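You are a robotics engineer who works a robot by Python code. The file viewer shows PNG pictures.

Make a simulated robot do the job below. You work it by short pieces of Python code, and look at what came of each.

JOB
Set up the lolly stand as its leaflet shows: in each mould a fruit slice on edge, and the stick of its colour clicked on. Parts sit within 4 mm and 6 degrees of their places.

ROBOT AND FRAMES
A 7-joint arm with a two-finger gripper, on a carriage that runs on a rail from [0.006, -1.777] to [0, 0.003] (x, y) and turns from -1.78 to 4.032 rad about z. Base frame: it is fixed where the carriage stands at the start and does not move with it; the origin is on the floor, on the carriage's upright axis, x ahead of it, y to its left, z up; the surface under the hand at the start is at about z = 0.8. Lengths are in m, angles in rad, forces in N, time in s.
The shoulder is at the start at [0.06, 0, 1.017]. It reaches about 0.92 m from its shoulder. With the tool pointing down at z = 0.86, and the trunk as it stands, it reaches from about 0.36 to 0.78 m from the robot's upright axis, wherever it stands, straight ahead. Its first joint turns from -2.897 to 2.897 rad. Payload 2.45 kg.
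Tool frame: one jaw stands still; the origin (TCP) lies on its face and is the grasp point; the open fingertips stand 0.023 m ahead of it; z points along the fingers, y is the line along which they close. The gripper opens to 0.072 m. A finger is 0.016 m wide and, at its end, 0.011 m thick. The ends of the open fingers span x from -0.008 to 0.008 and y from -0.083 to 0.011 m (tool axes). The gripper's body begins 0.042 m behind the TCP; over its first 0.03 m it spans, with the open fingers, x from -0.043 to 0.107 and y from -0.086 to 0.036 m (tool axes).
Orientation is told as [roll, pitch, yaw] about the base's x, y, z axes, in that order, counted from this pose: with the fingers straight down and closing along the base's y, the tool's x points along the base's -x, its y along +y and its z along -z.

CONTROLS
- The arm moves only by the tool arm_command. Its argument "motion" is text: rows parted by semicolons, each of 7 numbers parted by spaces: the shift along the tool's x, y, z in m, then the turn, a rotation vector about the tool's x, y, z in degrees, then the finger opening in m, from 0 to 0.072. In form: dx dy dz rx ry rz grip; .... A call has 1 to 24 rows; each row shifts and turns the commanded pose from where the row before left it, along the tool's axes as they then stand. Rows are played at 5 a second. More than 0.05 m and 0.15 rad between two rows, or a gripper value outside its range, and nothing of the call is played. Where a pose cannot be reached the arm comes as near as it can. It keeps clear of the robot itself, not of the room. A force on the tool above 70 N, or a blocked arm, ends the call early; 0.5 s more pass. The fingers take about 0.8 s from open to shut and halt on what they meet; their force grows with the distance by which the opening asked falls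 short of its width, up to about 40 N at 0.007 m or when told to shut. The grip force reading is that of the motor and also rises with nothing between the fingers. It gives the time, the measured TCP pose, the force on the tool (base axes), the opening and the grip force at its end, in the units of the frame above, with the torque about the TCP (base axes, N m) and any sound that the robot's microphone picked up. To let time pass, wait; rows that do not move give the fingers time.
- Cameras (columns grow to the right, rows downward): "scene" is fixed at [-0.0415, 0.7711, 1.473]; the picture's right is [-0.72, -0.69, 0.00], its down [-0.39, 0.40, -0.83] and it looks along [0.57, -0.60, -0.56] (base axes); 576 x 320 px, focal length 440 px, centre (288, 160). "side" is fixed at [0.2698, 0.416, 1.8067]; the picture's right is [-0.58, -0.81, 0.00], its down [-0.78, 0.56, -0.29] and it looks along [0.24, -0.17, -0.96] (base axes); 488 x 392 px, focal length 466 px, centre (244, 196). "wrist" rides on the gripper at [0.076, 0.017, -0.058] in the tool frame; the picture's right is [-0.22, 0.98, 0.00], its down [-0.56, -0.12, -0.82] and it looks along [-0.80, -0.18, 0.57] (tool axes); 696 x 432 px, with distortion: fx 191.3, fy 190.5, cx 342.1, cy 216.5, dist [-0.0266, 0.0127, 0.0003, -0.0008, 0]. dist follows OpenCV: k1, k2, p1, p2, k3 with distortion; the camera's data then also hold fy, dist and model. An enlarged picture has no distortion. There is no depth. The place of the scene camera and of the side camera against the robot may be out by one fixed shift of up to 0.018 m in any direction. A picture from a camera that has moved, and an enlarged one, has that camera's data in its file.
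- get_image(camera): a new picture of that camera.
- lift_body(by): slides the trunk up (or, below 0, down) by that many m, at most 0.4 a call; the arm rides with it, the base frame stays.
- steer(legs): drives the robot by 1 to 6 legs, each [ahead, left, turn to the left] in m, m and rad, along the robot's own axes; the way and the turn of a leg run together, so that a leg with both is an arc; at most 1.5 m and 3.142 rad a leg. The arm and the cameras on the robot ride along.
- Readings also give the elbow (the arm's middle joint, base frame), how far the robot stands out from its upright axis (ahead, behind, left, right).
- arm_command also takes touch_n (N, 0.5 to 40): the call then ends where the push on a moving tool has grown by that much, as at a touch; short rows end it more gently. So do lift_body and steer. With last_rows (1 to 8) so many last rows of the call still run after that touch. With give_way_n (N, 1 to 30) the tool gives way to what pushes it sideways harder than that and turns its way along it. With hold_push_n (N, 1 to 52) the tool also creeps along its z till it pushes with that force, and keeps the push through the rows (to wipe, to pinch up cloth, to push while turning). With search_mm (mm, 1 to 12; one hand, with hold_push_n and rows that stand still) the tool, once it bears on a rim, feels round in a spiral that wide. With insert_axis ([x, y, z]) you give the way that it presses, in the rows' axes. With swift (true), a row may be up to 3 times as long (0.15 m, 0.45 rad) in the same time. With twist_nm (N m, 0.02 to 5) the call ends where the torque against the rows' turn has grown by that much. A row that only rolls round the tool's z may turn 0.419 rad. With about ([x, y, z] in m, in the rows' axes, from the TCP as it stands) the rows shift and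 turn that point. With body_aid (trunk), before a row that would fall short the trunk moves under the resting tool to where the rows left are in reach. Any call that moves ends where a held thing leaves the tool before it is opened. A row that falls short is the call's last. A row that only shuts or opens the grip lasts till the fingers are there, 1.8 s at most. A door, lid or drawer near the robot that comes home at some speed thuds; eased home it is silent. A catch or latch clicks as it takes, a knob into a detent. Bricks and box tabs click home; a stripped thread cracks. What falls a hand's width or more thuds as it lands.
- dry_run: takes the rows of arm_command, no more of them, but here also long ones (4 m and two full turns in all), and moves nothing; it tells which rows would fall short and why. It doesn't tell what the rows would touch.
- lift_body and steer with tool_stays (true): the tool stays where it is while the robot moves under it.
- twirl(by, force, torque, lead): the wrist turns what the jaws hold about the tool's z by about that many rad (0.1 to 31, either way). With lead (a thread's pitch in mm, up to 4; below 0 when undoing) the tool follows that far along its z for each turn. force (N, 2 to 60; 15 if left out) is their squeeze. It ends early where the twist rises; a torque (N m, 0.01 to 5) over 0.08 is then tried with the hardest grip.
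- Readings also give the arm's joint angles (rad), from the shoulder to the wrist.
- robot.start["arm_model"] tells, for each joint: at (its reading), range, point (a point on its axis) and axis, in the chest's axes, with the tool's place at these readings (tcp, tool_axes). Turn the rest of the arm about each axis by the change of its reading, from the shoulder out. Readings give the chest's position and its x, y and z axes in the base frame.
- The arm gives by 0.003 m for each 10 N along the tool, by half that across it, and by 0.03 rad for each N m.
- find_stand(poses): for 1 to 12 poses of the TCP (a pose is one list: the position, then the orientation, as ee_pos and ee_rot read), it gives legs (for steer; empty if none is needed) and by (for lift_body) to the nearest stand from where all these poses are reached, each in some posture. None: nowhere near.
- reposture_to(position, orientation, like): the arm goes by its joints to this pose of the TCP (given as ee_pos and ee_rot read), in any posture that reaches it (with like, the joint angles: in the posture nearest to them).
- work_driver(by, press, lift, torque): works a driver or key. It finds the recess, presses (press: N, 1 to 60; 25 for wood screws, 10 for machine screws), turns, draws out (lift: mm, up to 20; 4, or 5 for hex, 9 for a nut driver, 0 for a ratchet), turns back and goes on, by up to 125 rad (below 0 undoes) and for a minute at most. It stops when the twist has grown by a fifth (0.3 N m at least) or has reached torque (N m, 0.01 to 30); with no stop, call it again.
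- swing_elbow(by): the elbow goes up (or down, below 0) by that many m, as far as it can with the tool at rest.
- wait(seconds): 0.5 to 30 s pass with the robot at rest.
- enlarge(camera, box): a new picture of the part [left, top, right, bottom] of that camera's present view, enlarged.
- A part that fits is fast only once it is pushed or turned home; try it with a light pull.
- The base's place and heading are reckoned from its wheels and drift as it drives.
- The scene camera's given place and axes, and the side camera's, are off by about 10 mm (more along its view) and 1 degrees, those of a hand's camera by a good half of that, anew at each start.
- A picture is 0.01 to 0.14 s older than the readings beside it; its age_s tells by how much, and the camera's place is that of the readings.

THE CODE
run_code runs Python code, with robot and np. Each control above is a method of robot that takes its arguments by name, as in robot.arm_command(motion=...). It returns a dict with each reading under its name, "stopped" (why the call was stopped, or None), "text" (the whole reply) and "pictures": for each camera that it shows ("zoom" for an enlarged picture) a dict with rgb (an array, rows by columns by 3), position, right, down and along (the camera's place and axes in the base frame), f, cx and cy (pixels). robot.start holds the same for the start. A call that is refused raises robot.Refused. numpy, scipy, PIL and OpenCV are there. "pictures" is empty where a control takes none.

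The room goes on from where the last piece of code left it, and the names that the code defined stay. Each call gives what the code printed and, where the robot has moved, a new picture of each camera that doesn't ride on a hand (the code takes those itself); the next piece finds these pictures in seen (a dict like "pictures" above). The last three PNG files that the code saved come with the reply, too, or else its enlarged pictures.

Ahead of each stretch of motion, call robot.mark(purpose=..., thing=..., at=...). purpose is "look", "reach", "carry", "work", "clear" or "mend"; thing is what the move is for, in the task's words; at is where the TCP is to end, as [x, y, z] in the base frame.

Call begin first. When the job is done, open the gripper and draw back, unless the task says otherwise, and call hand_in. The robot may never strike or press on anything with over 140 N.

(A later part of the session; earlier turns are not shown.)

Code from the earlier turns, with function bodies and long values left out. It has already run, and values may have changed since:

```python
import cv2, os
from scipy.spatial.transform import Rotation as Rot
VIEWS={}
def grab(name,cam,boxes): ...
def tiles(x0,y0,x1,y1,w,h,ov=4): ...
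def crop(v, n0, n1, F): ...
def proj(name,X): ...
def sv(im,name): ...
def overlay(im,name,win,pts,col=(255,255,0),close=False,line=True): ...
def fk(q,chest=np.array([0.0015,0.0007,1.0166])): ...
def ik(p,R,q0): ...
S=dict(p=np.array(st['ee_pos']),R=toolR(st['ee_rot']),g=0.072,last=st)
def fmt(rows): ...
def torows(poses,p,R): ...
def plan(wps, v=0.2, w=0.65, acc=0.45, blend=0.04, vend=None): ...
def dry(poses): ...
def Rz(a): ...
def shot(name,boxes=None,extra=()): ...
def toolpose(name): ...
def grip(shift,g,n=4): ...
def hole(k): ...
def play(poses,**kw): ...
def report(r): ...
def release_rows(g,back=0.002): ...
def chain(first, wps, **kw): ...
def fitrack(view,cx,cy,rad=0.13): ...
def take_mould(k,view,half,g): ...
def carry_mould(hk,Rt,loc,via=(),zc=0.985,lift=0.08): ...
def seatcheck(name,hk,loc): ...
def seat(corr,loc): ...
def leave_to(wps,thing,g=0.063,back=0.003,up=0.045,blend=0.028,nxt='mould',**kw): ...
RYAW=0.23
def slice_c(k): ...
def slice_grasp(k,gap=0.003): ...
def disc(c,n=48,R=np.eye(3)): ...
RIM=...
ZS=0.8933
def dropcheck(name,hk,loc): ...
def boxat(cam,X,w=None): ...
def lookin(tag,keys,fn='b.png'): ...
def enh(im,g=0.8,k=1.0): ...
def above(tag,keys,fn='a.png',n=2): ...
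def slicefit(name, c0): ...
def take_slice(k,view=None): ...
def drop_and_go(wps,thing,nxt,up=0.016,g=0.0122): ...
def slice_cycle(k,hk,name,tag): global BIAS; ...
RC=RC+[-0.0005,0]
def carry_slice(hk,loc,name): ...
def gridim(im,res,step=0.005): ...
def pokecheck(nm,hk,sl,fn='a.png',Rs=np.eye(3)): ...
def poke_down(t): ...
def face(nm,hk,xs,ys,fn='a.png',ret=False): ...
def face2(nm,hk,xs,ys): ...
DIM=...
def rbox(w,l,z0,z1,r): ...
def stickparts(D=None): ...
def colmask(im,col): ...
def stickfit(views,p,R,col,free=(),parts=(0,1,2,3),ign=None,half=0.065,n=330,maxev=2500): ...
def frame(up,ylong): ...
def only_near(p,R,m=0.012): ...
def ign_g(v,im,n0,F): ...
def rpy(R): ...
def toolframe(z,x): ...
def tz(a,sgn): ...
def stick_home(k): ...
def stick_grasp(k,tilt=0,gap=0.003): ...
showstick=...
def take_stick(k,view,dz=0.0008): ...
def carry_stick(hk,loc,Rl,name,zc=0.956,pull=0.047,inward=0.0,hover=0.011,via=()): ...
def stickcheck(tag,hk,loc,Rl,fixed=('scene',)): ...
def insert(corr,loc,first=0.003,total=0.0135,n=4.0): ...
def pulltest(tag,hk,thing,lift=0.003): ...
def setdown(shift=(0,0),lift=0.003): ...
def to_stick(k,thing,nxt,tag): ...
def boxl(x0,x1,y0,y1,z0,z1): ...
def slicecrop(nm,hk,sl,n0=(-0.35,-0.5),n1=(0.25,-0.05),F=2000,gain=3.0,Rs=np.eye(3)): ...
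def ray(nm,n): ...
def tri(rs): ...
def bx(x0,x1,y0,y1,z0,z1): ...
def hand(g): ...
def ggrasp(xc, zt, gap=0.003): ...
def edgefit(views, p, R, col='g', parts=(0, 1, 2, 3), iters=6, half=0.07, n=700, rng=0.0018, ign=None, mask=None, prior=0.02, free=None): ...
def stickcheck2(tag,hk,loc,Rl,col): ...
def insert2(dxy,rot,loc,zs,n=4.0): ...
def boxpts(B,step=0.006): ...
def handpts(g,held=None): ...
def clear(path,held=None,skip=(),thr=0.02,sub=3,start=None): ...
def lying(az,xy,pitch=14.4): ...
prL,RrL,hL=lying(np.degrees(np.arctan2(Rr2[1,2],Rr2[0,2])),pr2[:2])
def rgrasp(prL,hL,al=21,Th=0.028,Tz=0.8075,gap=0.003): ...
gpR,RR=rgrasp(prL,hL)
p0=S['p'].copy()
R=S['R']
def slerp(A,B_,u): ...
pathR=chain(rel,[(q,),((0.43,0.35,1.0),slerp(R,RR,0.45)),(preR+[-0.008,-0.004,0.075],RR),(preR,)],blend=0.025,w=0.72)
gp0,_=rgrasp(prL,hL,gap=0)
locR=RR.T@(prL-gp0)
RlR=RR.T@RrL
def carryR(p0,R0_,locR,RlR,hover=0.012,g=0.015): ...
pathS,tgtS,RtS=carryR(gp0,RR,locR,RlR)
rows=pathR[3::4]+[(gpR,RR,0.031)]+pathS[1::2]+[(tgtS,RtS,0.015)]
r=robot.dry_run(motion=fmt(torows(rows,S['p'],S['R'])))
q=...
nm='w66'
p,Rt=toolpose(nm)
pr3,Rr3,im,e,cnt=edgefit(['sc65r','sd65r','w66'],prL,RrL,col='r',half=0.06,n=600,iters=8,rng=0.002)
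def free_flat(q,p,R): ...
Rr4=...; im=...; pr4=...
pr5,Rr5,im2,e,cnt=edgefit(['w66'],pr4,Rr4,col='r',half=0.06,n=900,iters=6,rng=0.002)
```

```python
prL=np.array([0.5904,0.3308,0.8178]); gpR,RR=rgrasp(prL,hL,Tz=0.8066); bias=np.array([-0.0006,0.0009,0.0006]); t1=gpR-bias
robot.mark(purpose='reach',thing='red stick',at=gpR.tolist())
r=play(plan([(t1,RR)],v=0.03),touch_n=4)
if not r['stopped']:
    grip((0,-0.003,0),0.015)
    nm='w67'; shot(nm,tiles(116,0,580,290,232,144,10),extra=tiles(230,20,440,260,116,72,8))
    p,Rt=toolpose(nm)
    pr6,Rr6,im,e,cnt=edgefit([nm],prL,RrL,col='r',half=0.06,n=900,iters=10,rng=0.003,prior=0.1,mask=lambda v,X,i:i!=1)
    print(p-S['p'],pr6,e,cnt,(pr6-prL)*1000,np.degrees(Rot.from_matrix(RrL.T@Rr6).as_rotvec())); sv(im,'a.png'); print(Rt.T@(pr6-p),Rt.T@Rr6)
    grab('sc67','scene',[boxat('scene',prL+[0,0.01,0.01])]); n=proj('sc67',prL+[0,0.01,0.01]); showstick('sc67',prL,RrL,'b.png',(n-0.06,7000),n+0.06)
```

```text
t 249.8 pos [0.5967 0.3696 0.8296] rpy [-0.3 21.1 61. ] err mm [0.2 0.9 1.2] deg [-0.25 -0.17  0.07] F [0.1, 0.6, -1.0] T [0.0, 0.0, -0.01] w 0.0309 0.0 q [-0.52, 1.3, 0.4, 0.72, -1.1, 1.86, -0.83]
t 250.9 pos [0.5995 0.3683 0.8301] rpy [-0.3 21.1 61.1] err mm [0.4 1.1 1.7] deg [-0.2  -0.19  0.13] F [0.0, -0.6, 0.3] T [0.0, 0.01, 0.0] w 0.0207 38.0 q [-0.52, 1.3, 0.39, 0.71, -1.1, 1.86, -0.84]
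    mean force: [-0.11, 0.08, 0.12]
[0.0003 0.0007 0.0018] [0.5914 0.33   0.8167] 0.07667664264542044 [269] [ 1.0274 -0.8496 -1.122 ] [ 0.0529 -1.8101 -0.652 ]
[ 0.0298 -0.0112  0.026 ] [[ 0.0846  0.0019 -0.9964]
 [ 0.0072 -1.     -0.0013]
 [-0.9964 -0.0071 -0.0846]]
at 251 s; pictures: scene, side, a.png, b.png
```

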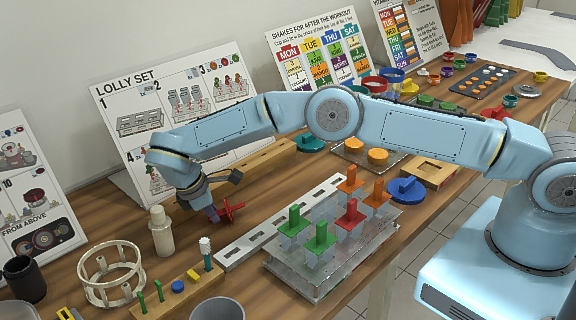

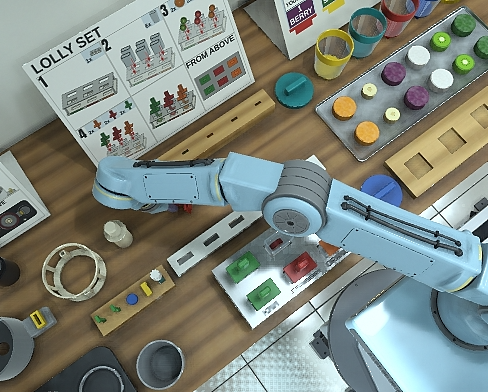

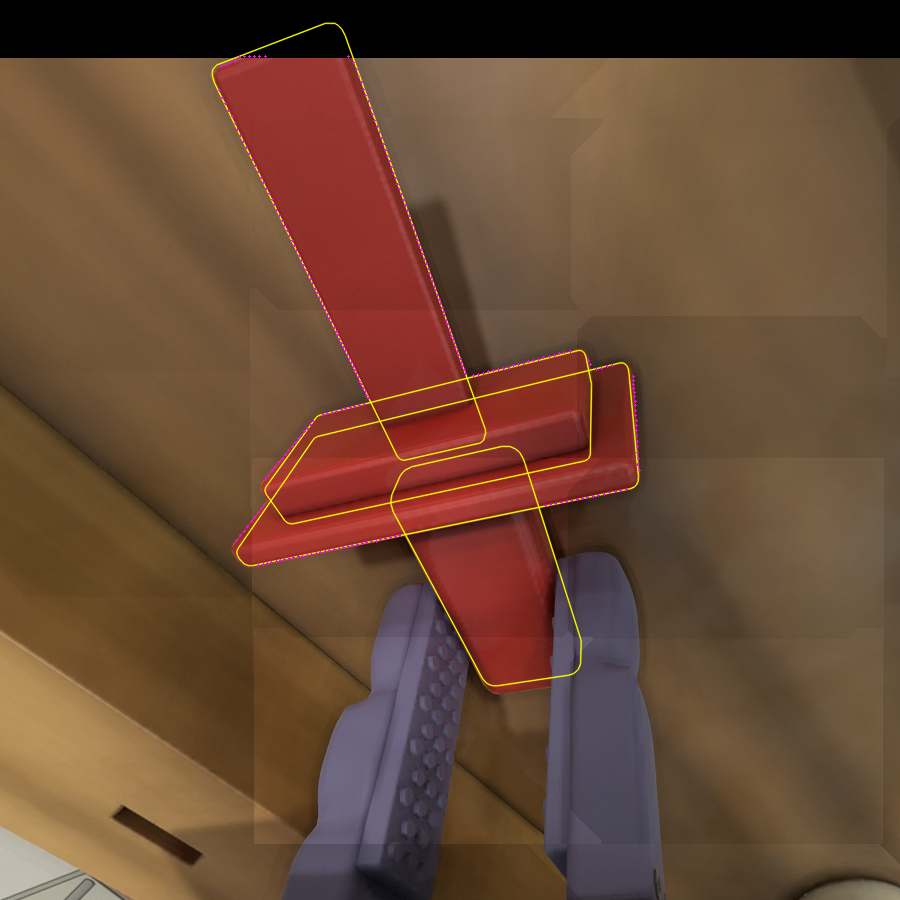

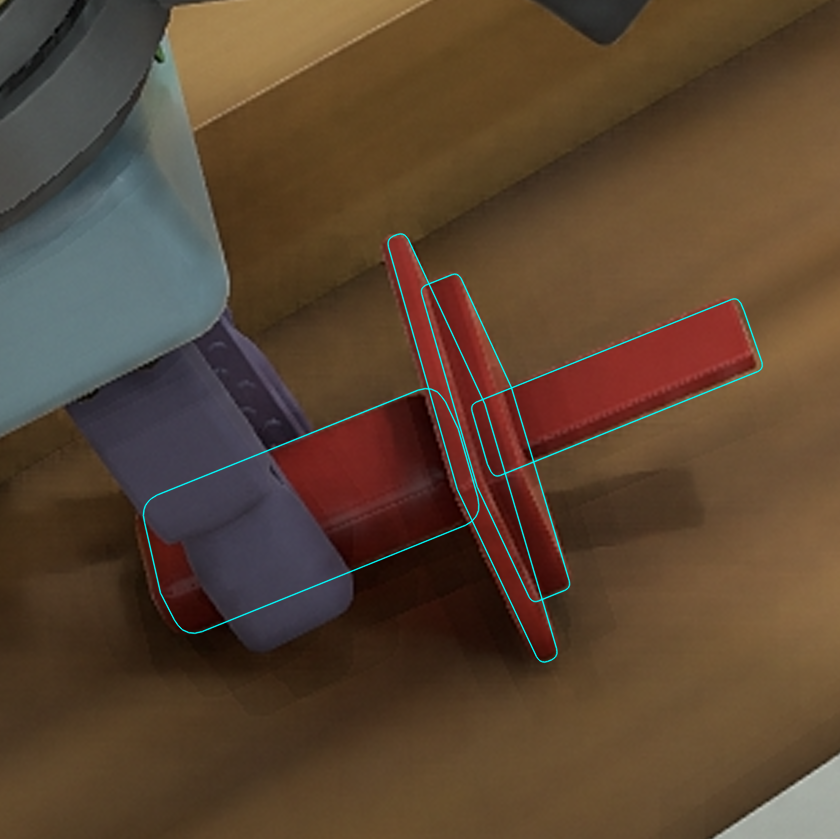

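```python
locR=Rt.T@(np.array([0.5912,0.3310,0.8174])-p); locR[1]=-0.0108; print(locR)
pathS,tgtS,RtS=carryR(S['p'].copy(),S['R'],locR,RlR,hover=0.013); print(len(pathS),tgtS)
clear(pathS,held=(locR,RlR))
r=robot.dry_run(motion=fmt(torows(pathS[:24],S['p'],S['R']))); print(r['text']); assert 'every row' in r['text']
robot.mark(purpose='carry',thing='red stick',at=tgtS.tolist())
r=play(pathS); print(r['elbow'])
ps,Rs_,rc=stickcheck2('68','Sf',locR,RlR,'r')
```

```text
[ 0.0293 -0.0108  0.0251]
23 [0.4122 0.2271 0.9263]
   ('stick', 'table') 0.0 row 0
   ('stick', 'Sf') 0.0 row 20
   ('fix', 'table') 4.4 row 0
   ('mov', 'table') 4.4 row 0
   ('stick', 'rack') 14.2 row 22
   ('mov', 'holder') 14.3 row 0
   ('wrist', 'bottle') 15.8 row 0
   ('box', 'holder') 18.1 row 0
every row is in reach
t 255.9 pos [0.4133 0.2277 0.9408] rpy [  1.3 -83.3 179.3] err mm [1.1 0.6 1.5] deg [-0.15 -0.09  0.38] F [0.7, 1.9, 0.0] T [-0.04, -0.01, -0.04] w 0.0207 37.6 q [0.24, 1.51, 1.34, 1.53, -0.98, 2.34, -2.7]
[0.4621, -0.0631, 1.0346]
rack [-0.0027  0.0007] (np.float32(3.2), np.float32(5.3)) stick - rim mm [ 4.4576 -0.8925 13.9243] tilt [-0.0915 -0.0745  0.6188]
at 256 s; pictures: scene, side, a.png, b.png, c.png
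```

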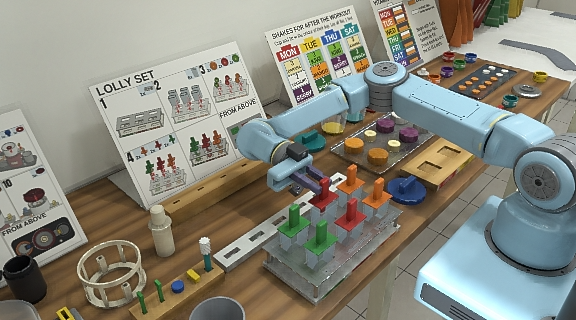

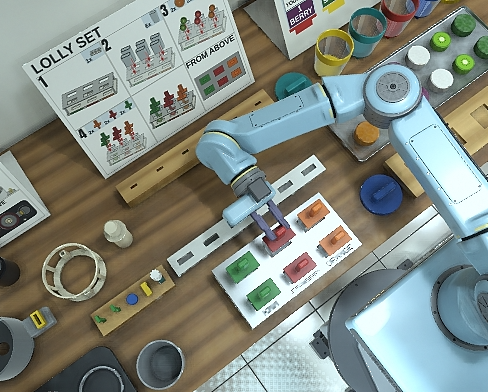

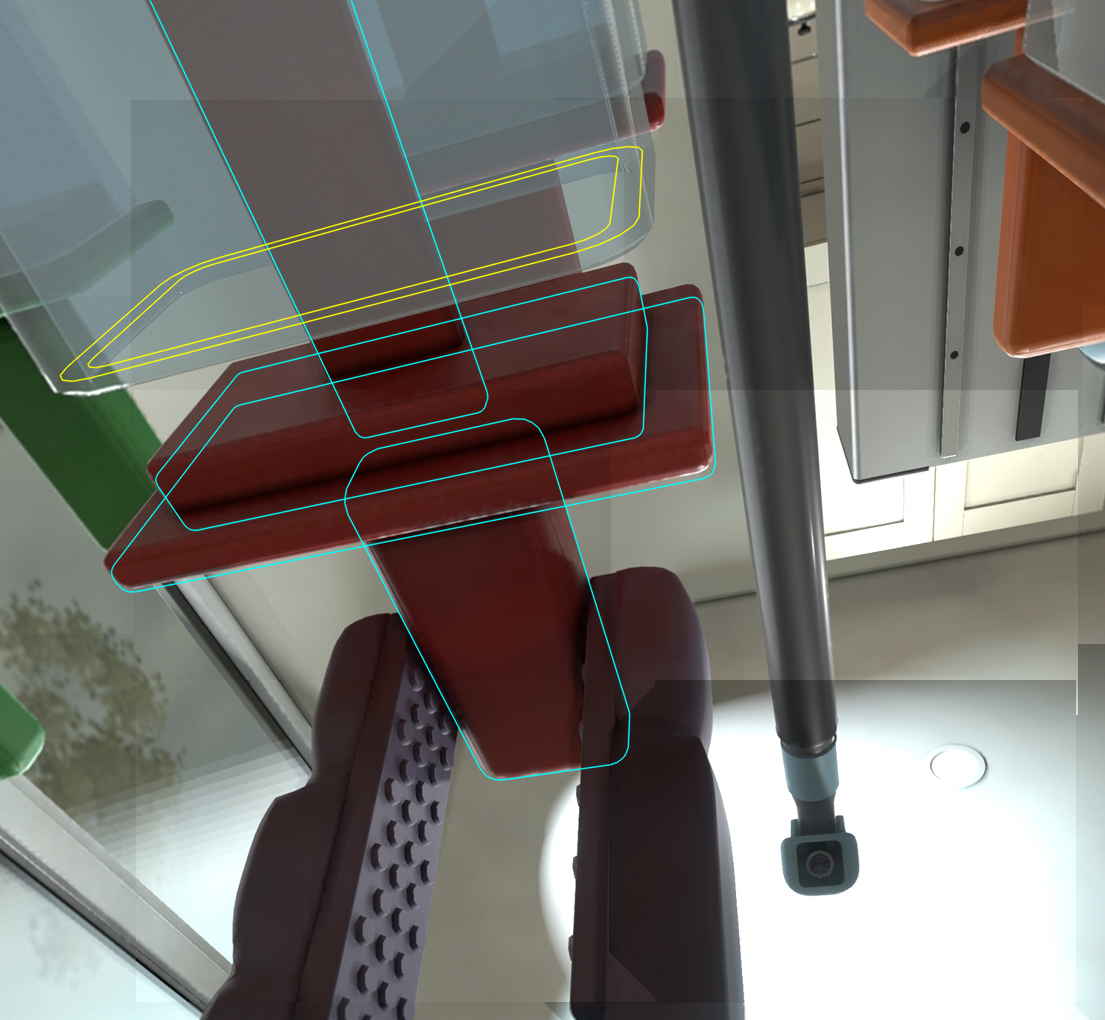

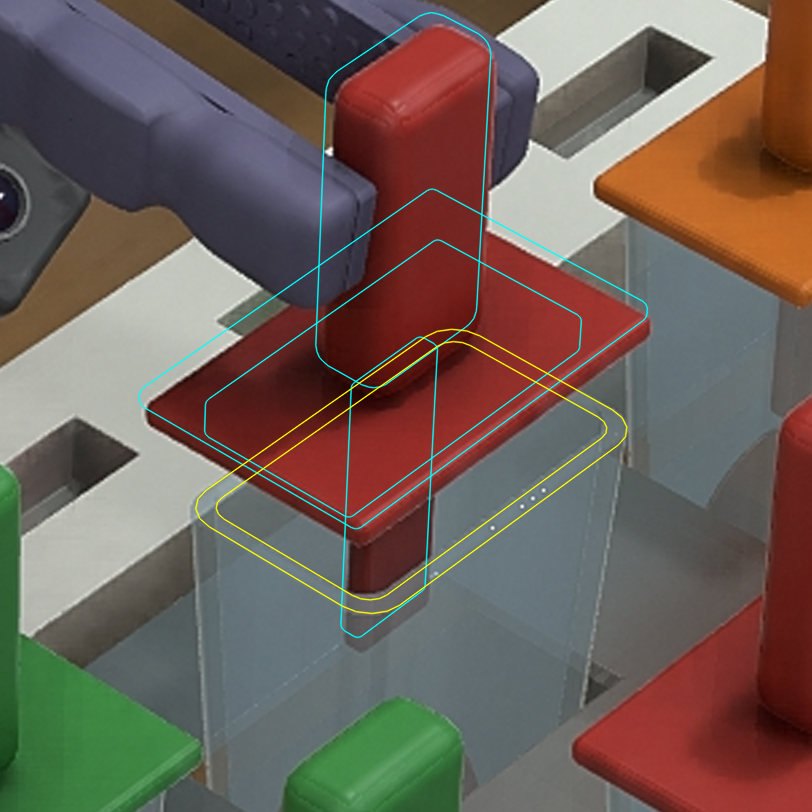

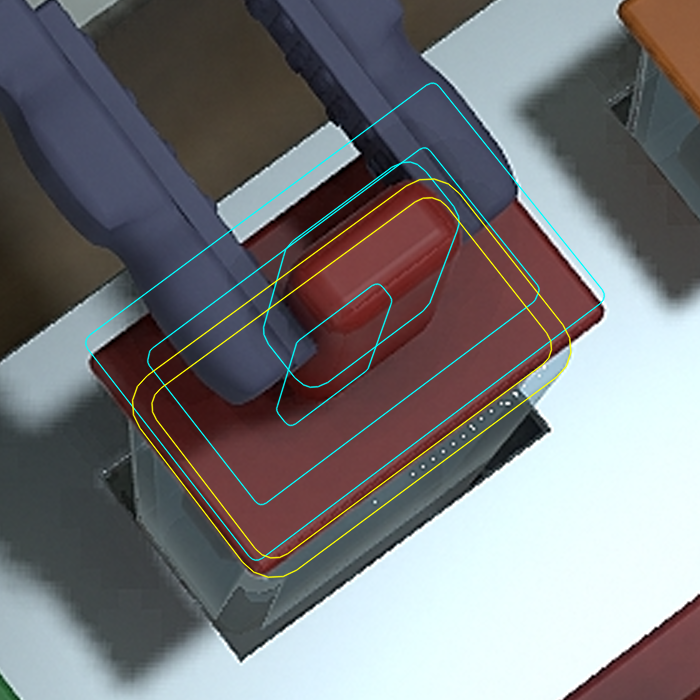

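```python
p1,R1,im,e,cnt=edgefit(['sc68','sd68'],ps+[0,0.0005,-0.001],Rs_,col='r',half=0.055,n=700,parts=(0,1),iters=8,rng=0.0025)
print(p1,(p1-[RIM['Sf'][0],RIM['Sf'][1],ZS])*1000,np.degrees(Rot.from_matrix(R1).as_rotvec()),e,cnt); sv(im,'a.png')
p,Rt=toolpose('w68'); cc=p+Rt@[0.085,0.018,-0.066]; print(cc)
grab('sc68c','scene',[boxat('scene',cc)]); n=proj('sc68c',cc); win=(n-0.06,7000); im=crop(VIEWS['sc68c'],win[0],n+0.06,7000)
B=hand(0.02)['cam']
for x in (0.068,0.107): overlay(im,'sc68c',win,np.array([[x,-.002,-.092],[x,.036,-.092],[x,.036,-.042],[x,-.002,-.042],[x,-.002,-.092]])@Rt.T+p,(255,255,0))
sv(im,'b.png'); print((B@Rt.T+p)[:,2].min())
```

```text
[0.3932 0.2379 0.9062] [ 2.6524  0.1139 12.8686] [0.2973 0.6643 0.7399] 0.07972824441390544 [199, 170]
[0.4896 0.2098 0.8625]
0.8378714846857681
at 256 s; pictures: a.png, b.png
```

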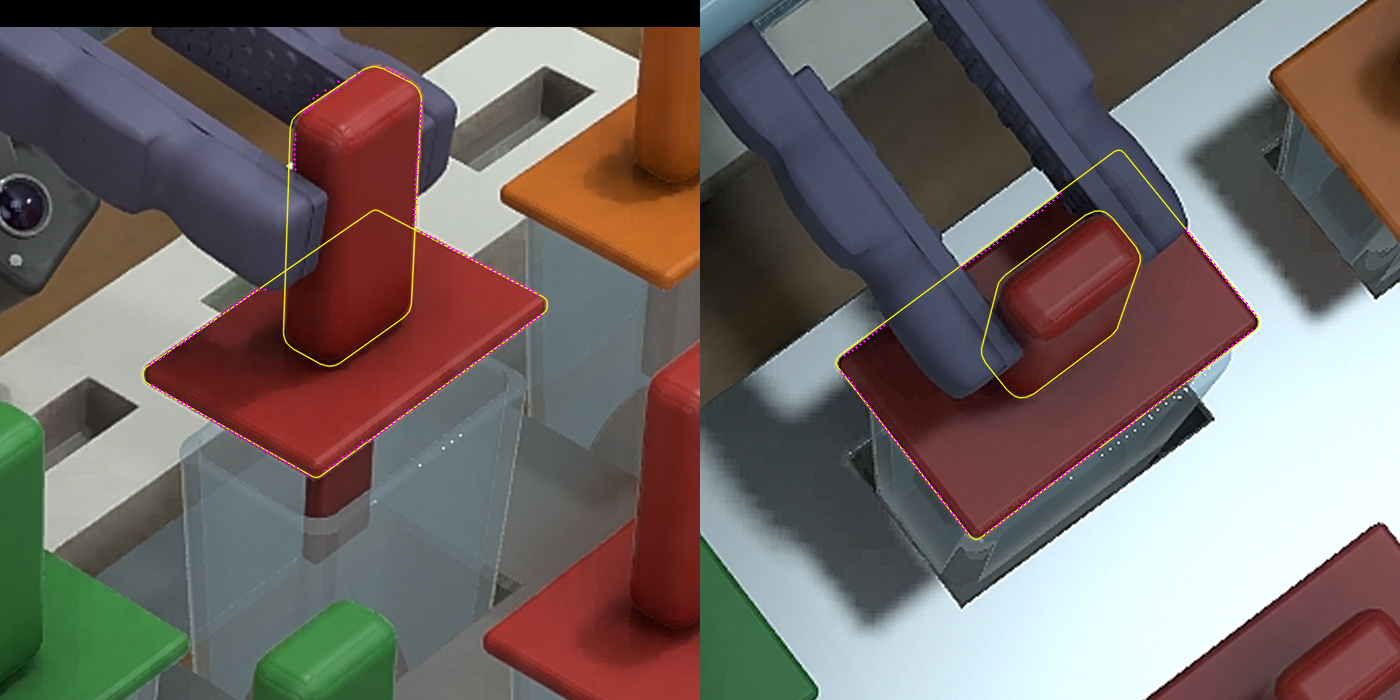

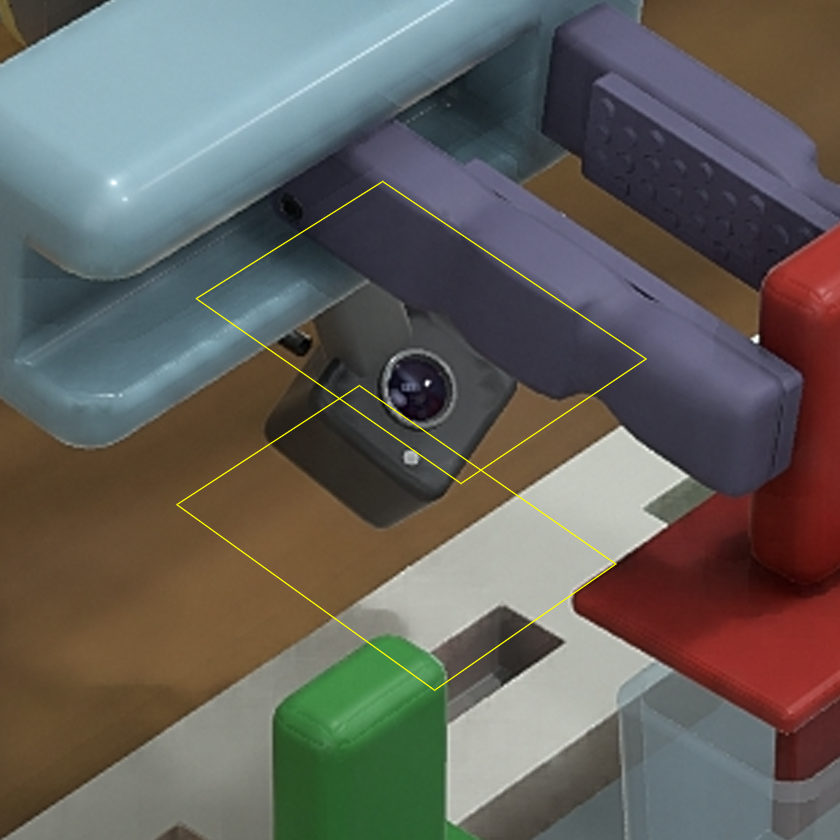

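```python
robot.mark(purpose='work',thing='red stick',at=(S['p']+[-0.0026,0,-0.0115]).tolist())
r=insert2((-0.0026,-0.0001),np.array([-0.3,-0.2,-0.4]),locR,np.r_[0.0008,np.arange(0.002,0.0171,0.0015)])
if 'snap' in r['text']:
    pulltest('69','Sf','red stick')
```

```text
t 258.6 pos [0.4092 0.2287 0.9296] rpy [  3.  -83.3 177. ] err mm [-0.2  1.7  0. ] deg [-0.06  0.06  0.26] F [-1.0, -0.5, 0.8] T [0.0, 0.04, 0.01] w 0.0207 37.3 q [0.25, 1.52, 1.33, 1.54, -0.97, 2.3, -2.69]
    heard: snap
    stopped in row 11: the force on the tool changed by as much as was asked; the commanded pose now lies on the row's line, as far along as the tool got
t 259.2 pos [0.4093 0.2276 0.9317] rpy [  3.  -83.2 176.9] err mm [-0.1  0.6 -0.9] deg [-0.05  0.    0.08] F [-0.1, -0.3, -1.3] T [0.04, 0.03, -0.02] w 0.0207 38.4 q [0.25, 1.52, 1.33, 1.54, -0.97, 2.3, -2.69]
at 259 s; pictures: scene, side, a.png
```

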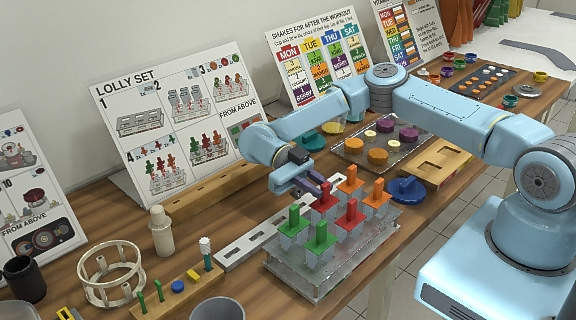

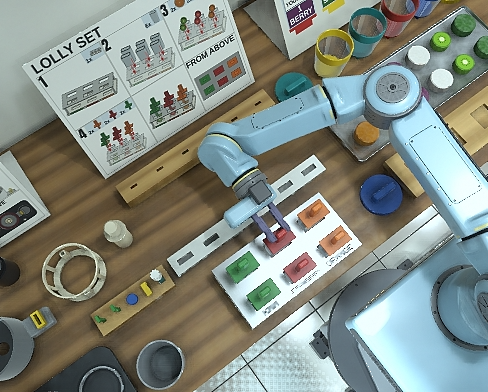

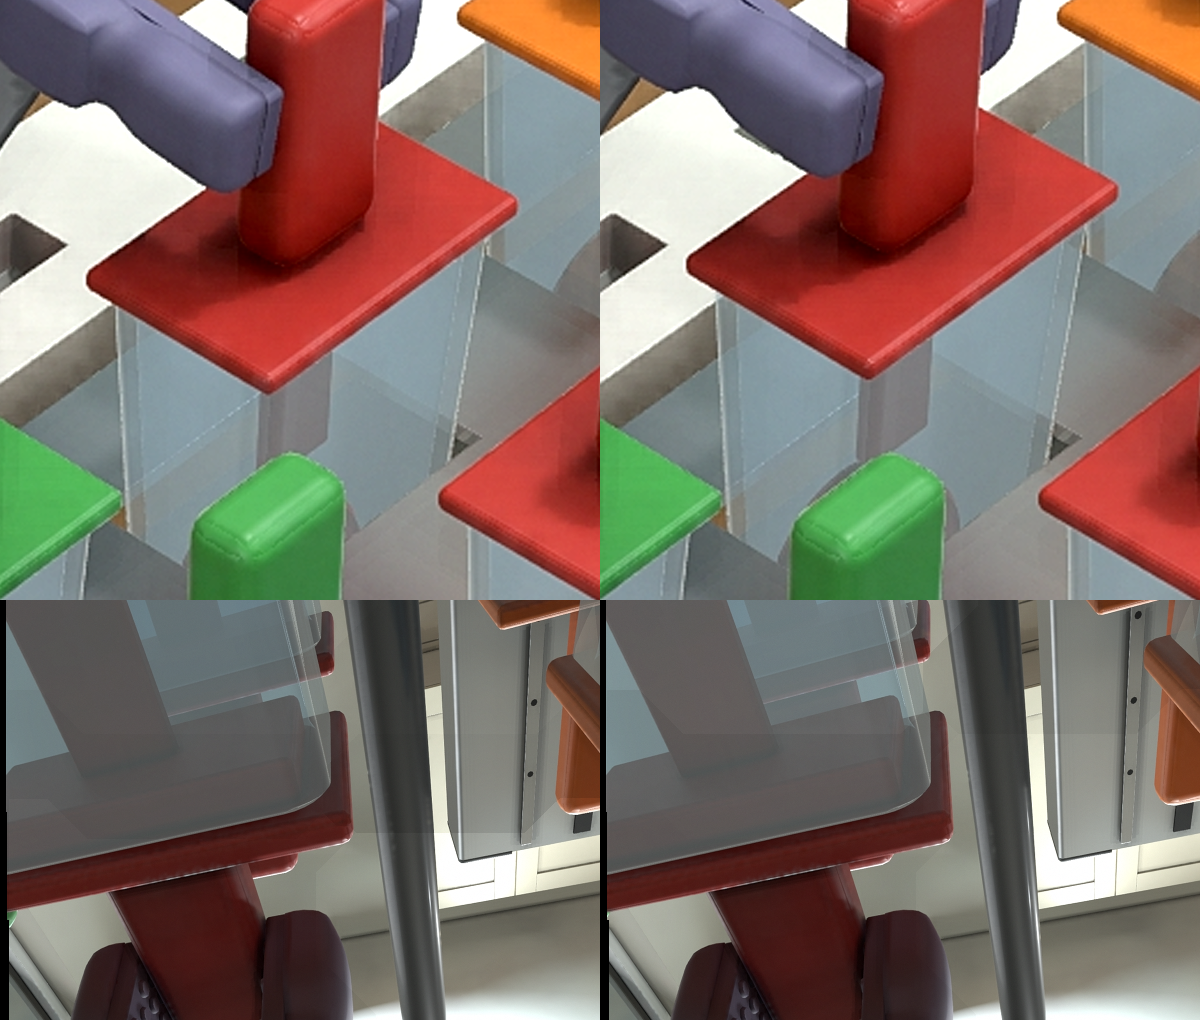

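```python
c=np.array([0.3906,0.2378,ZS+0.004]); grab('sc70','scene',[boxat('scene',c+[0,0,0.01])]); grab('sd70','side',[boxat('side',c+[0,0,0.01])])
p1,R1,im,e,cnt=edgefit(['sc70','sd70'],c,Rz(0.3),col='r',half=0.055,n=700,parts=(0,1),iters=8,rng=0.0025)
print(p1,(p1[:2]-hole('Sf'))*1000,(p1[2]-ZS)*1000,np.degrees(Rot.from_matrix(R1).as_rotvec()),e,cnt); sv(im,'a.png')
r=robot.get_image(camera='wrist'); sv(cv2.resize(r['pictures']['wrist']['rgb'],None,fx=2,fy=2,interpolation=cv2.INTER_CUBIC),'b.png')
```

```text
[0.3905 0.2377 0.8972] [ 1.1258 -1.505 ] 3.930326030888609 [0.016  0.406  0.2779] 0.08084799062106153 [197, 170]
at 259 s; pictures: a.png, b.png
```

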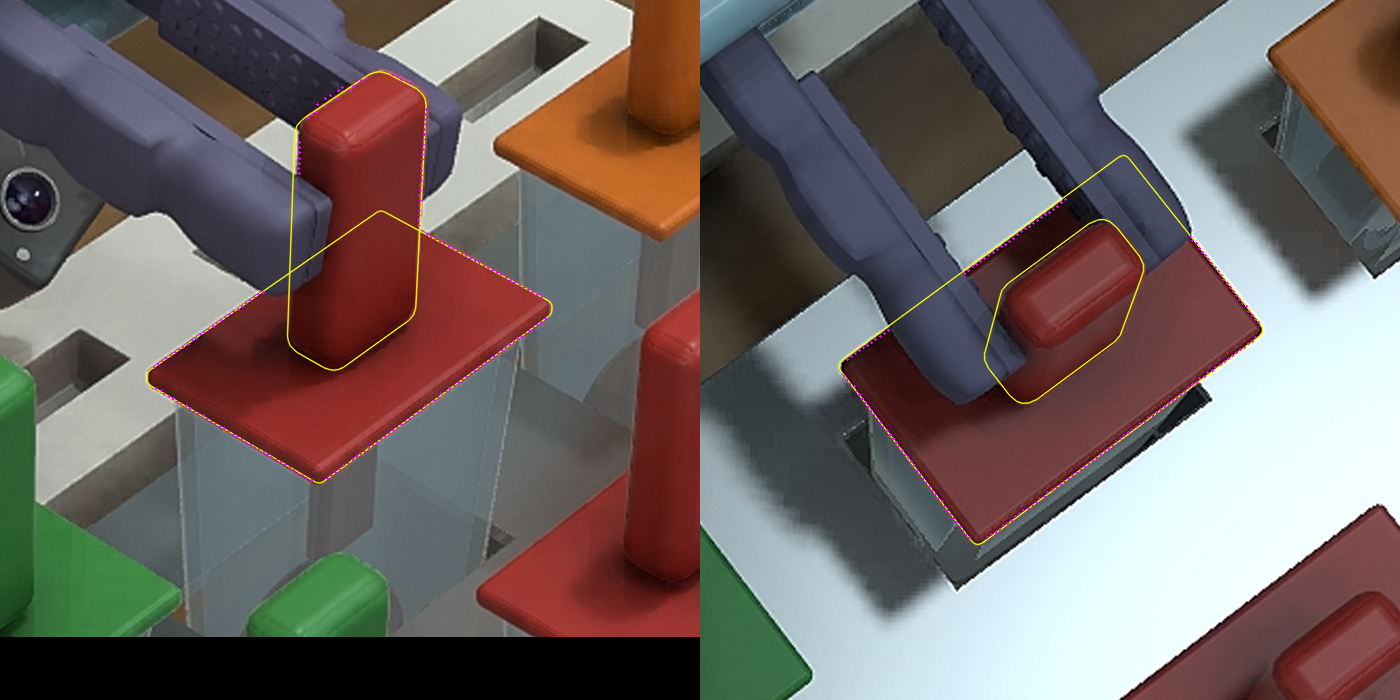

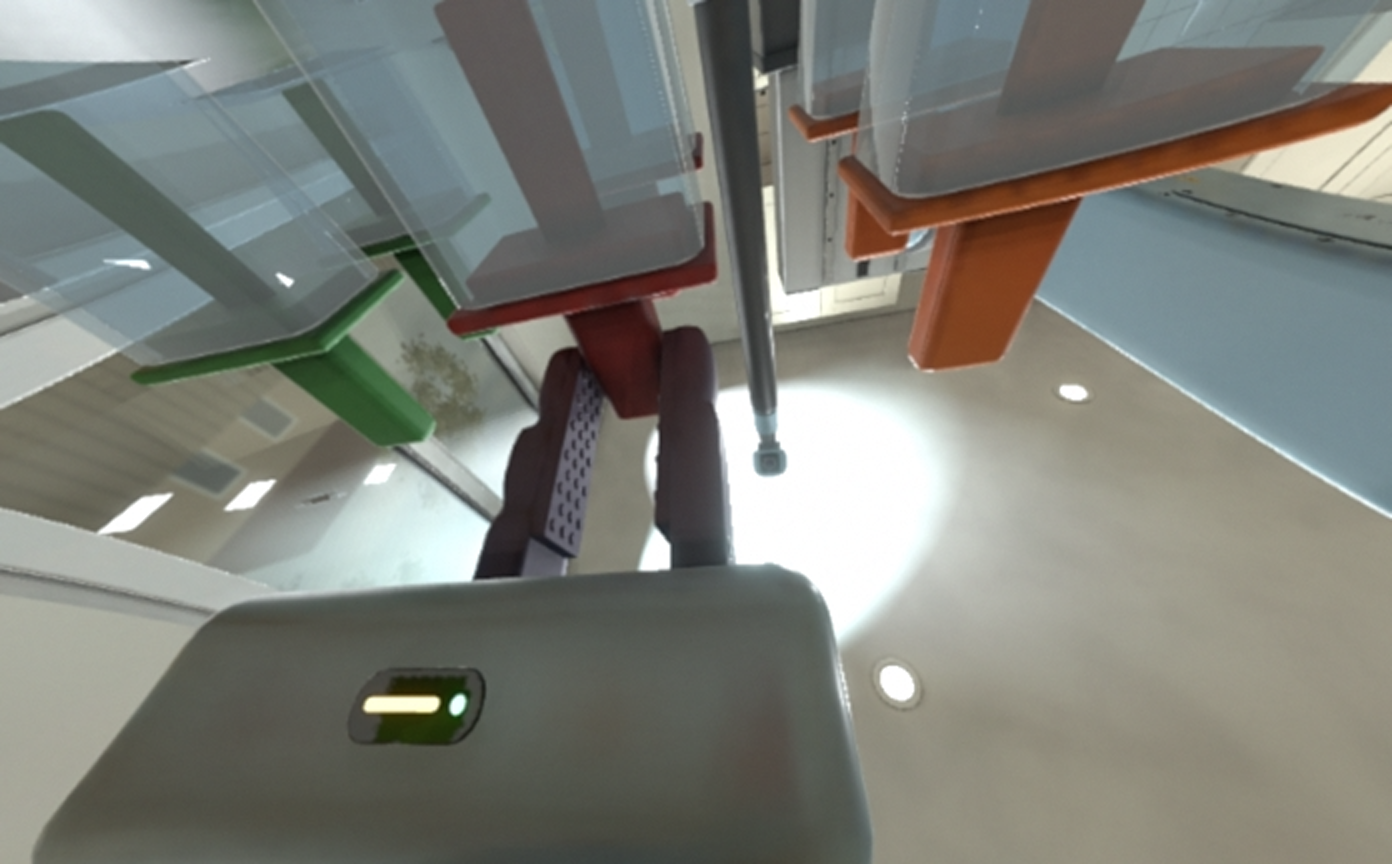

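```python
p0=S['p'].copy(); d=np.array([-0.0018,0.0012,0])
robot.mark(purpose='carry',thing='red stick',at=(p0+d+[0,0,-0.003]).tolist())
play([(p0+d*u+[0,0,-z],S['R'],S['g']) for u,z in ((0.6,0.0004),(1,0.001),(1,0.002),(1,0.003),(1,0.004),(1,0.005),(1,0.0058))],touch_n=2.5)
def lollies(tag,keys=('Kf','Kn','Sf','Sn','Of','On'),fn='a.png'):
    grab('sc'+tag,'scene',tiles(262,150,402,262,96,54)); grab('sd'+tag,'side',tiles(205,185,360,320,82,66)); ims=[]; out={}
    print('rack',fitrack('sd'+tag,*RC,rad=0.15),fitrack('sc'+tag,*RC,rad=0.15))
    for k in keys:
        c=np.r_[hole(k),ZS+0.0013]
        p1,R1,im,e,cnt=edgefit(['sc'+tag,'sd'+tag],c,Rz(0.3),col='g' if k[0]=='K' else 'r',half=0.05,n=420,parts=(0,1),iters=8,rng=0.003)
        print(k,np.round(p1,4),'off mm',np.round(np.r_[p1[:2]-hole(k),p1[2]-ZS]*1000,1),'deg',np.round(np.degrees(Rot.from_matrix(R1).as_rotvec()),1),round(e,2),cnt); ims.append(im); out[k]=(p1,R1)
    if len(ims)%2: ims.append(ims[-1]*0)
    sv(np.vstack([np.hstack(ims[i:i+2]) for i in range(0,len(ims),2)]),fn); return out
LO=lollies('71')
```

```text
t 261.0 pos [0.4083 0.228  0.9302] rpy [  3.2 -83.2 176.8] err mm [ 0.7 -0.2  0. ] deg [-0.08  0.    0.2 ] F [0.6, 0.0, 0.6] T [0.01, 0.01, -0.03] w 0.0207 37.2 q [0.25, 1.52, 1.33, 1.54, -0.97, 2.29, -2.68]
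    stopped in row 6: the force on the tool changed by as much as was asked; the commanded pose now lies on the row's line, as far along as the tool got
rack (array([-0.0008, -0.0002]), (np.float32(2.0), np.float32(2.9))) (array([0.0001, 0.0002]), (np.float32(3.7), np.float32(5.8)))
Kf [0.3886 0.3278 0.8954] off mm [-0.4  0.8  2.1] deg [-0.   0.5  0.7] 0.12 [142, 144]
Kn [0.3238 0.3259 0.8954] off mm [ 0.7 -0.8  2.1] deg [-0.   0.2  0.5] 0.12 [139, 144]
Sf [0.3888 0.2387 0.895 ] off mm [-0.6 -0.5  1.7] deg [-0.   0.4  0.3] 0.12 [128, 110]
Sn [0.3227 0.2395 0.8952] off mm [-0.7  0.5  1.9] deg [-0.   0.3  0.6] 0.12 [139, 143]
Of [0.391  0.1512 0.895 ] off mm [ 1.2 -0.3  1.7] deg [-0.4  0.1 -0. ] 0.12 [141, 141]
On [0.3231 0.1514 0.8953] off mm [-0.7  0.3  2. ] deg [-0.9 -0.2  0.5] 0.14 [140, 141]
at 261 s; pictures: scene, side, a.png
```

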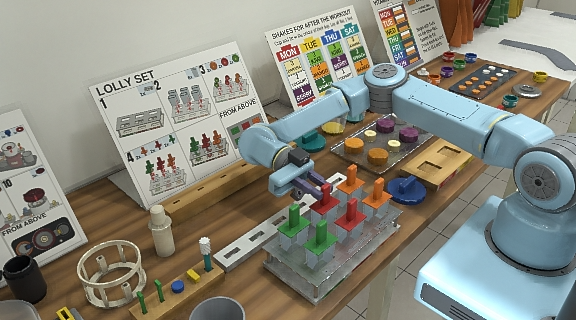

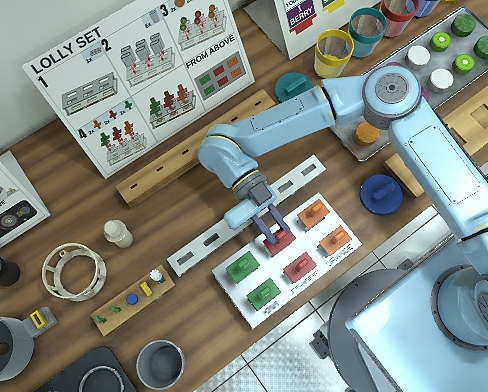

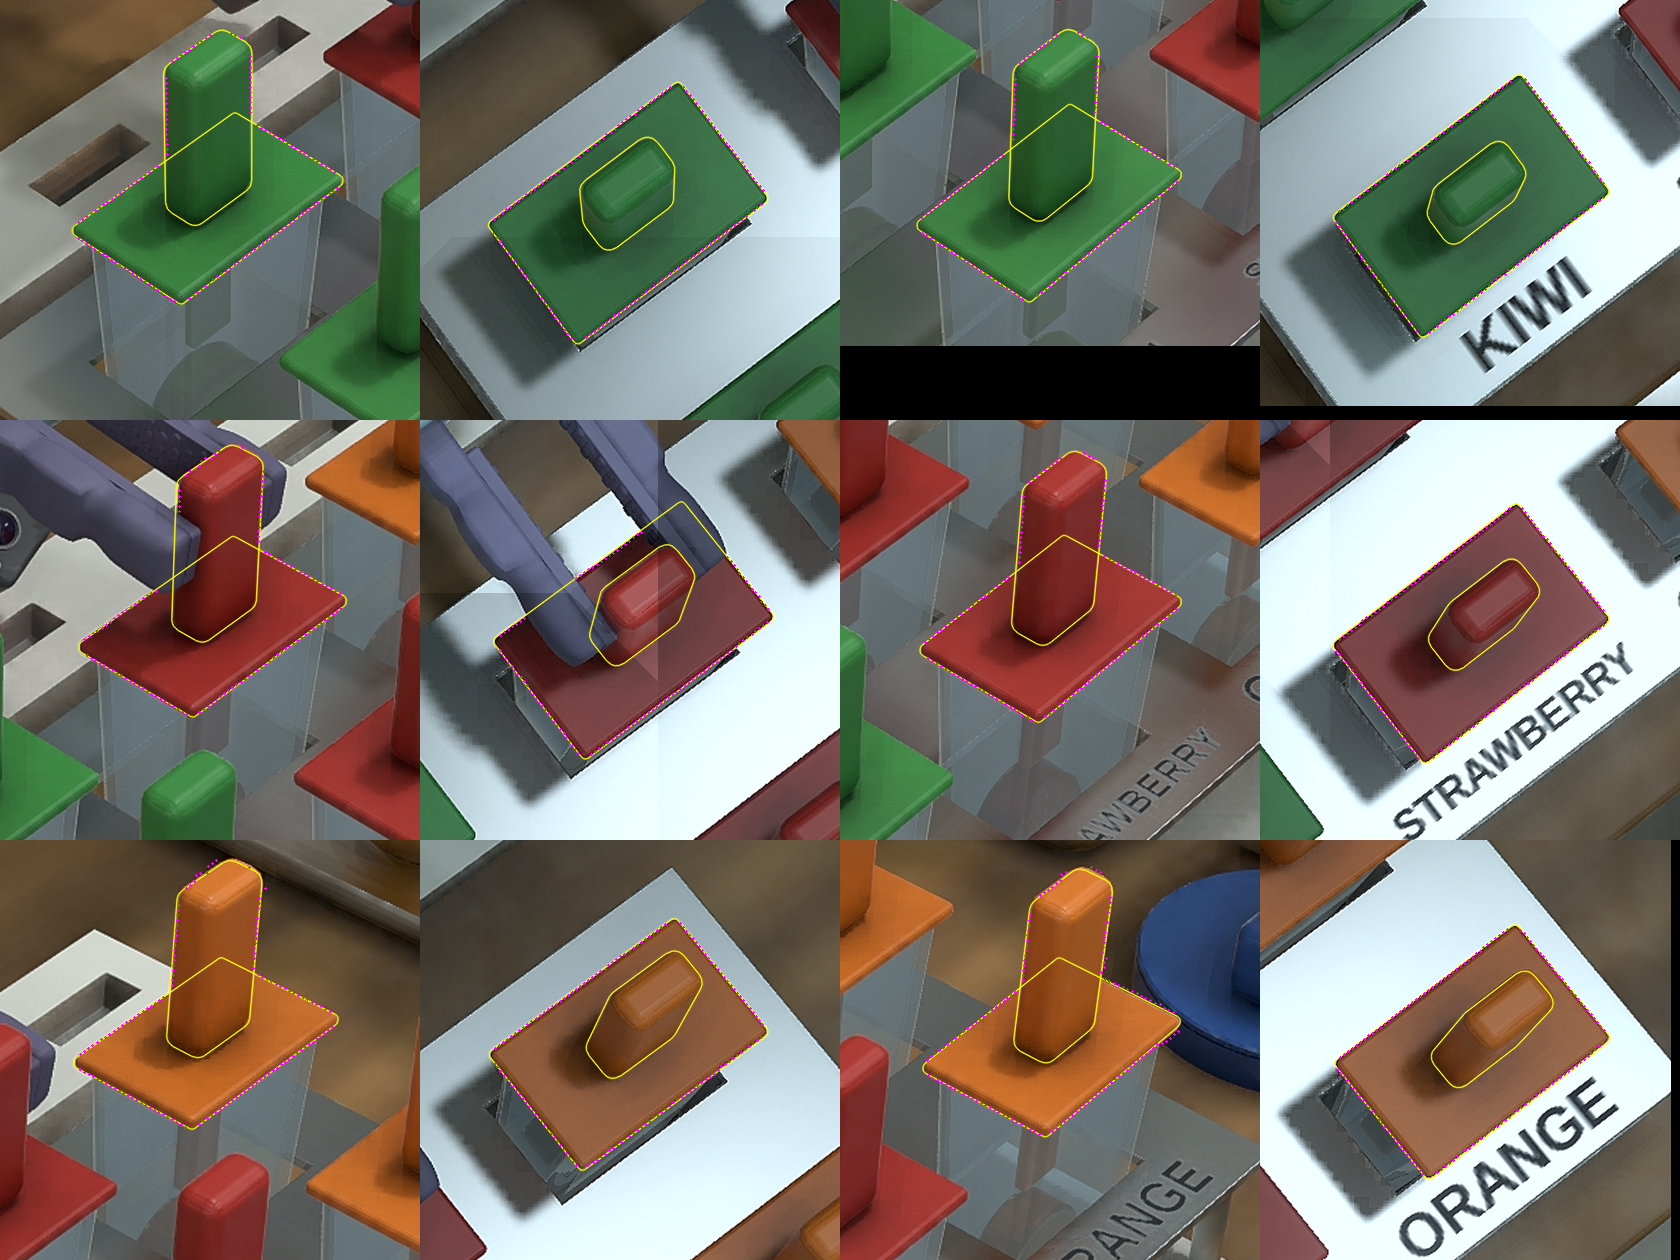

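```python
def sliceview(hk,off,tag,nav=3):
    c=np.array([LO[hk][0][0]+off[0],LO[hk][0][1]+off[1],0.8275]); acc=[]
    for i in range(nav):
        nm='scs%s%s%d'%(tag,hk,i); grab(nm,'scene',[boxat('scene',c+[0,0,0.01])]); n=proj(nm,c+[0,0,0.012]); win=(n-0.035,8000); acc.append(crop(VIEWS[nm],win[0],n+0.035,8000)[:559,:559].astype(float))
    a=np.mean(acc,0); m=cv2.GaussianBlur(a,(0,0),45); im=np.clip((a-m)*3.5+135,0,255).astype(np.uint8)
    for l in disc(c): overlay(im,nm,win,l,(255,255,0))
    return im
ims=[sliceview(k,o,'72') for k,o in (('Kf',(0,0)),('Sf',(0.0037,0)),('Of',(0,0)),('Kn',(0,0)),('Sn',(0.0033,-0.001)),('On',(0,0)))]
sv(np.vstack([np.hstack(ims[:3]),np.hstack(ims[3:])]),'a.png')
```

```text
at 261 s; pictures: a.png
```

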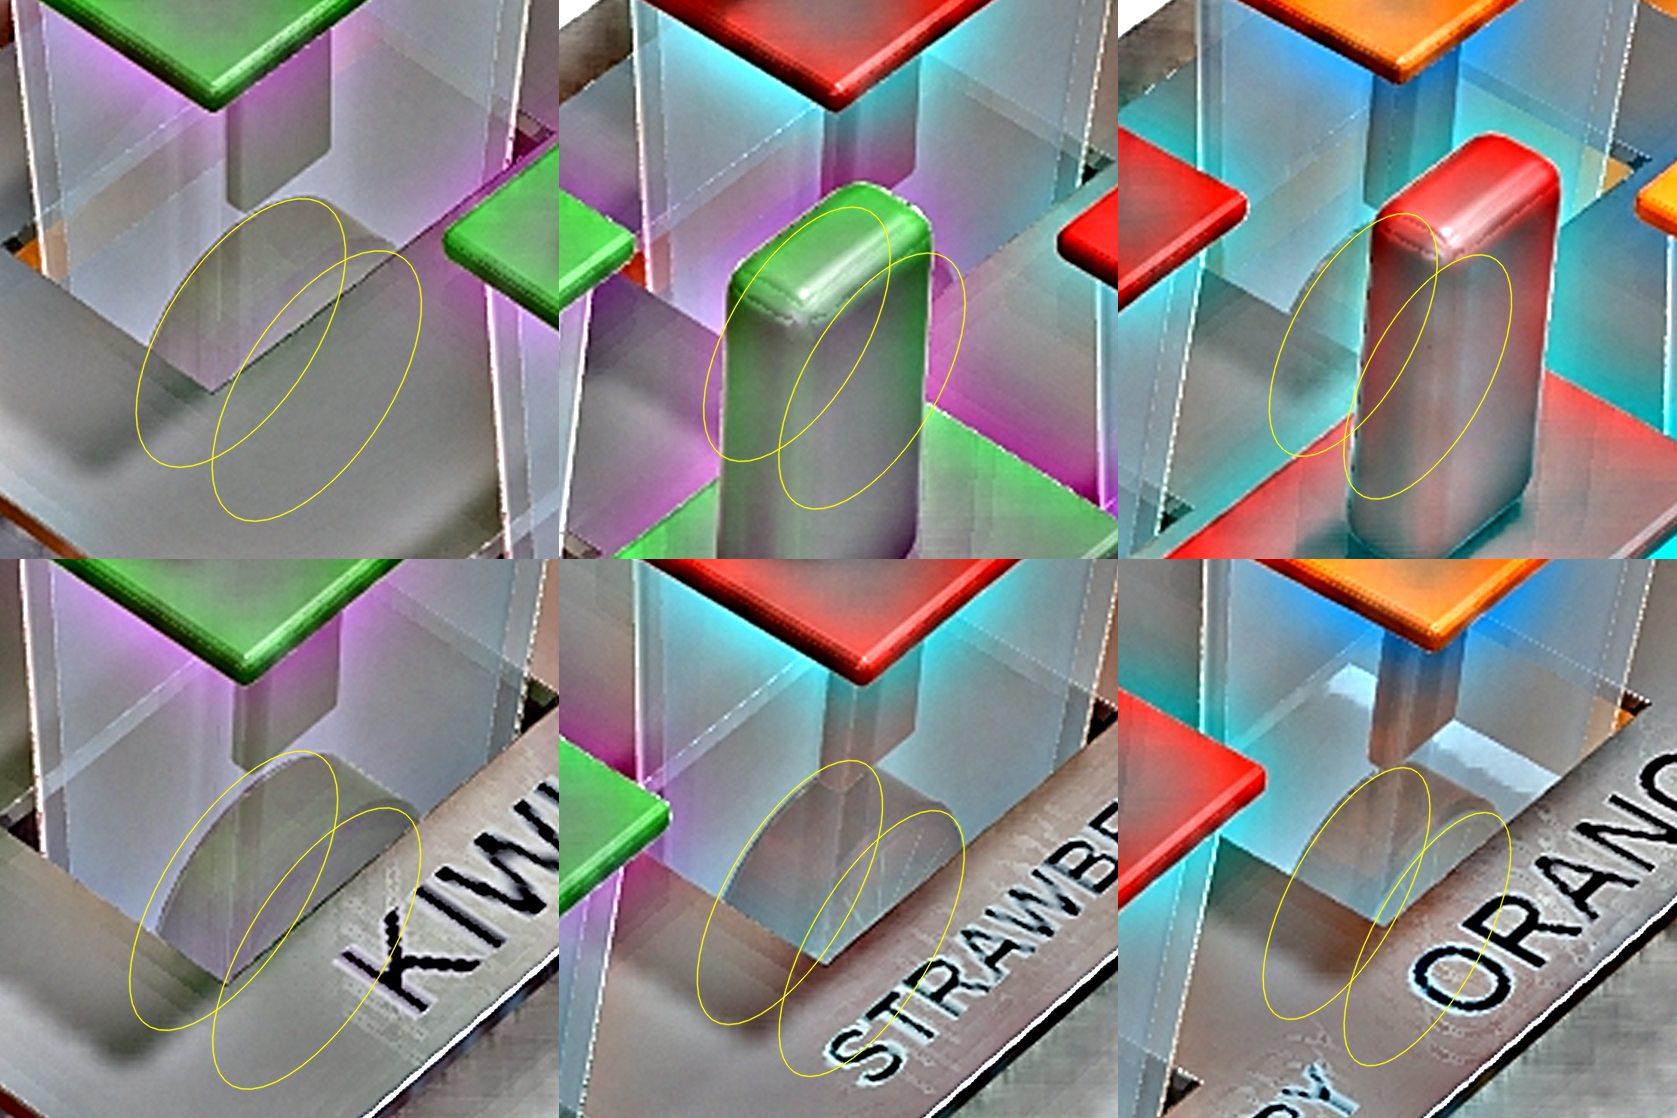

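```python
p0=S['p'].copy(); R=S['R']; rel,_=release_rows(0.034,0.004)
Rend=toolframe(tz(30,-1),[1,0,0]); print(Rend)
pe=np.array([0.465,0.226,1.0])
path=chain(rel,[(p0+R[:,1]*0.004+[0.03,0,0.014],),(pe,Rend)],blend=0.015,v=0.15)
clear(path); r=dry(path); assert 'every row' in r['text']
robot.mark(purpose='clear',thing='red stick',at=pe.tolist())
r=play(path); print(r['elbow'])
nm='w73'; shot(nm,tiles(116,0,580,290,232,144,10),extra=tiles(180,0,500,140,116,72,8))
LO=lollies('73',fn='b.png')
d,q=fitrack(nm,*hole('Sf')); print(d,q)
win=((-1.0,-1.13),950); im=crop(VIEWS[nm],win[0],(0.8,0.0),950)
for k,o in (('Kf',(0,0)),('Sf',(0.0037,0)),('Of',(0,0))):
    for l in disc(np.array([LO[k][0][0]+o[0]+d[0],LO[k][0][1]+o[1]+d[1],0.8275])): overlay(im,nm,win,l,(255,255,0))
sv(im,'a.png')
```

```text
[[ 0.866  0.    -0.5  ]
 [ 0.    -1.     0.   ]
 [-0.5   -0.    -0.866]]
   ('cam', 'tray') 14.2 row 0
every row is in reach
t 264.1 pos [0.4651 0.2272 1.    ] rpy [  0.1 -29.9 180. ] err mm [0.1 1.2 0. ] deg [-0.1  -0.15  0.02] F [0.3, 0.9, -0.3] T [0.0, -0.01, 0.0] w 0.0338 0.1 q [0.3, 1.15, 1.46, 1.62, -1.31, 1.98, -2.54]
[0.429, -0.0724, 1.1786]
rack (array([-0.0008, -0.0002]), (np.float32(2.0), np.float32(2.8))) (array([-0.    ,  0.0002]), (np.float32(2.9), np.float32(4.2)))
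Kf [0.3887 0.3279 0.8953] off mm [-0.4  0.8  2. ] deg [0.1 0.4 0.7] 0.12 [143, 144]
Kn [0.3237 0.3259 0.8954] off mm [ 0.7 -0.8  2.1] deg [-0.   0.3  0.5] 0.12 [139, 144]
Sf [0.389  0.2388 0.8951] off mm [-0.4 -0.5  1.8] deg [0.1 0.5 0.4] 0.12 [143, 143]
Sn [0.3227 0.2395 0.8951] off mm [-0.7  0.5  1.8] deg [0.1 0.3 0.6] 0.12 [139, 143]
Of [0.3909 0.1512 0.8951] off mm [ 1.2 -0.2  1.8] deg [-0.6  0.1 -0. ] 0.12 [140, 142]
On [0.3231 0.1514 0.8952] off mm [-0.7  0.2  1.9] deg [-0.9 -0.2  0.5] 0.12 [140, 141]
[-0.0005  0.0003] (np.float32(4.4), np.float32(2.8))
at 264 s; pictures: scene, side, b.png, a.png
```

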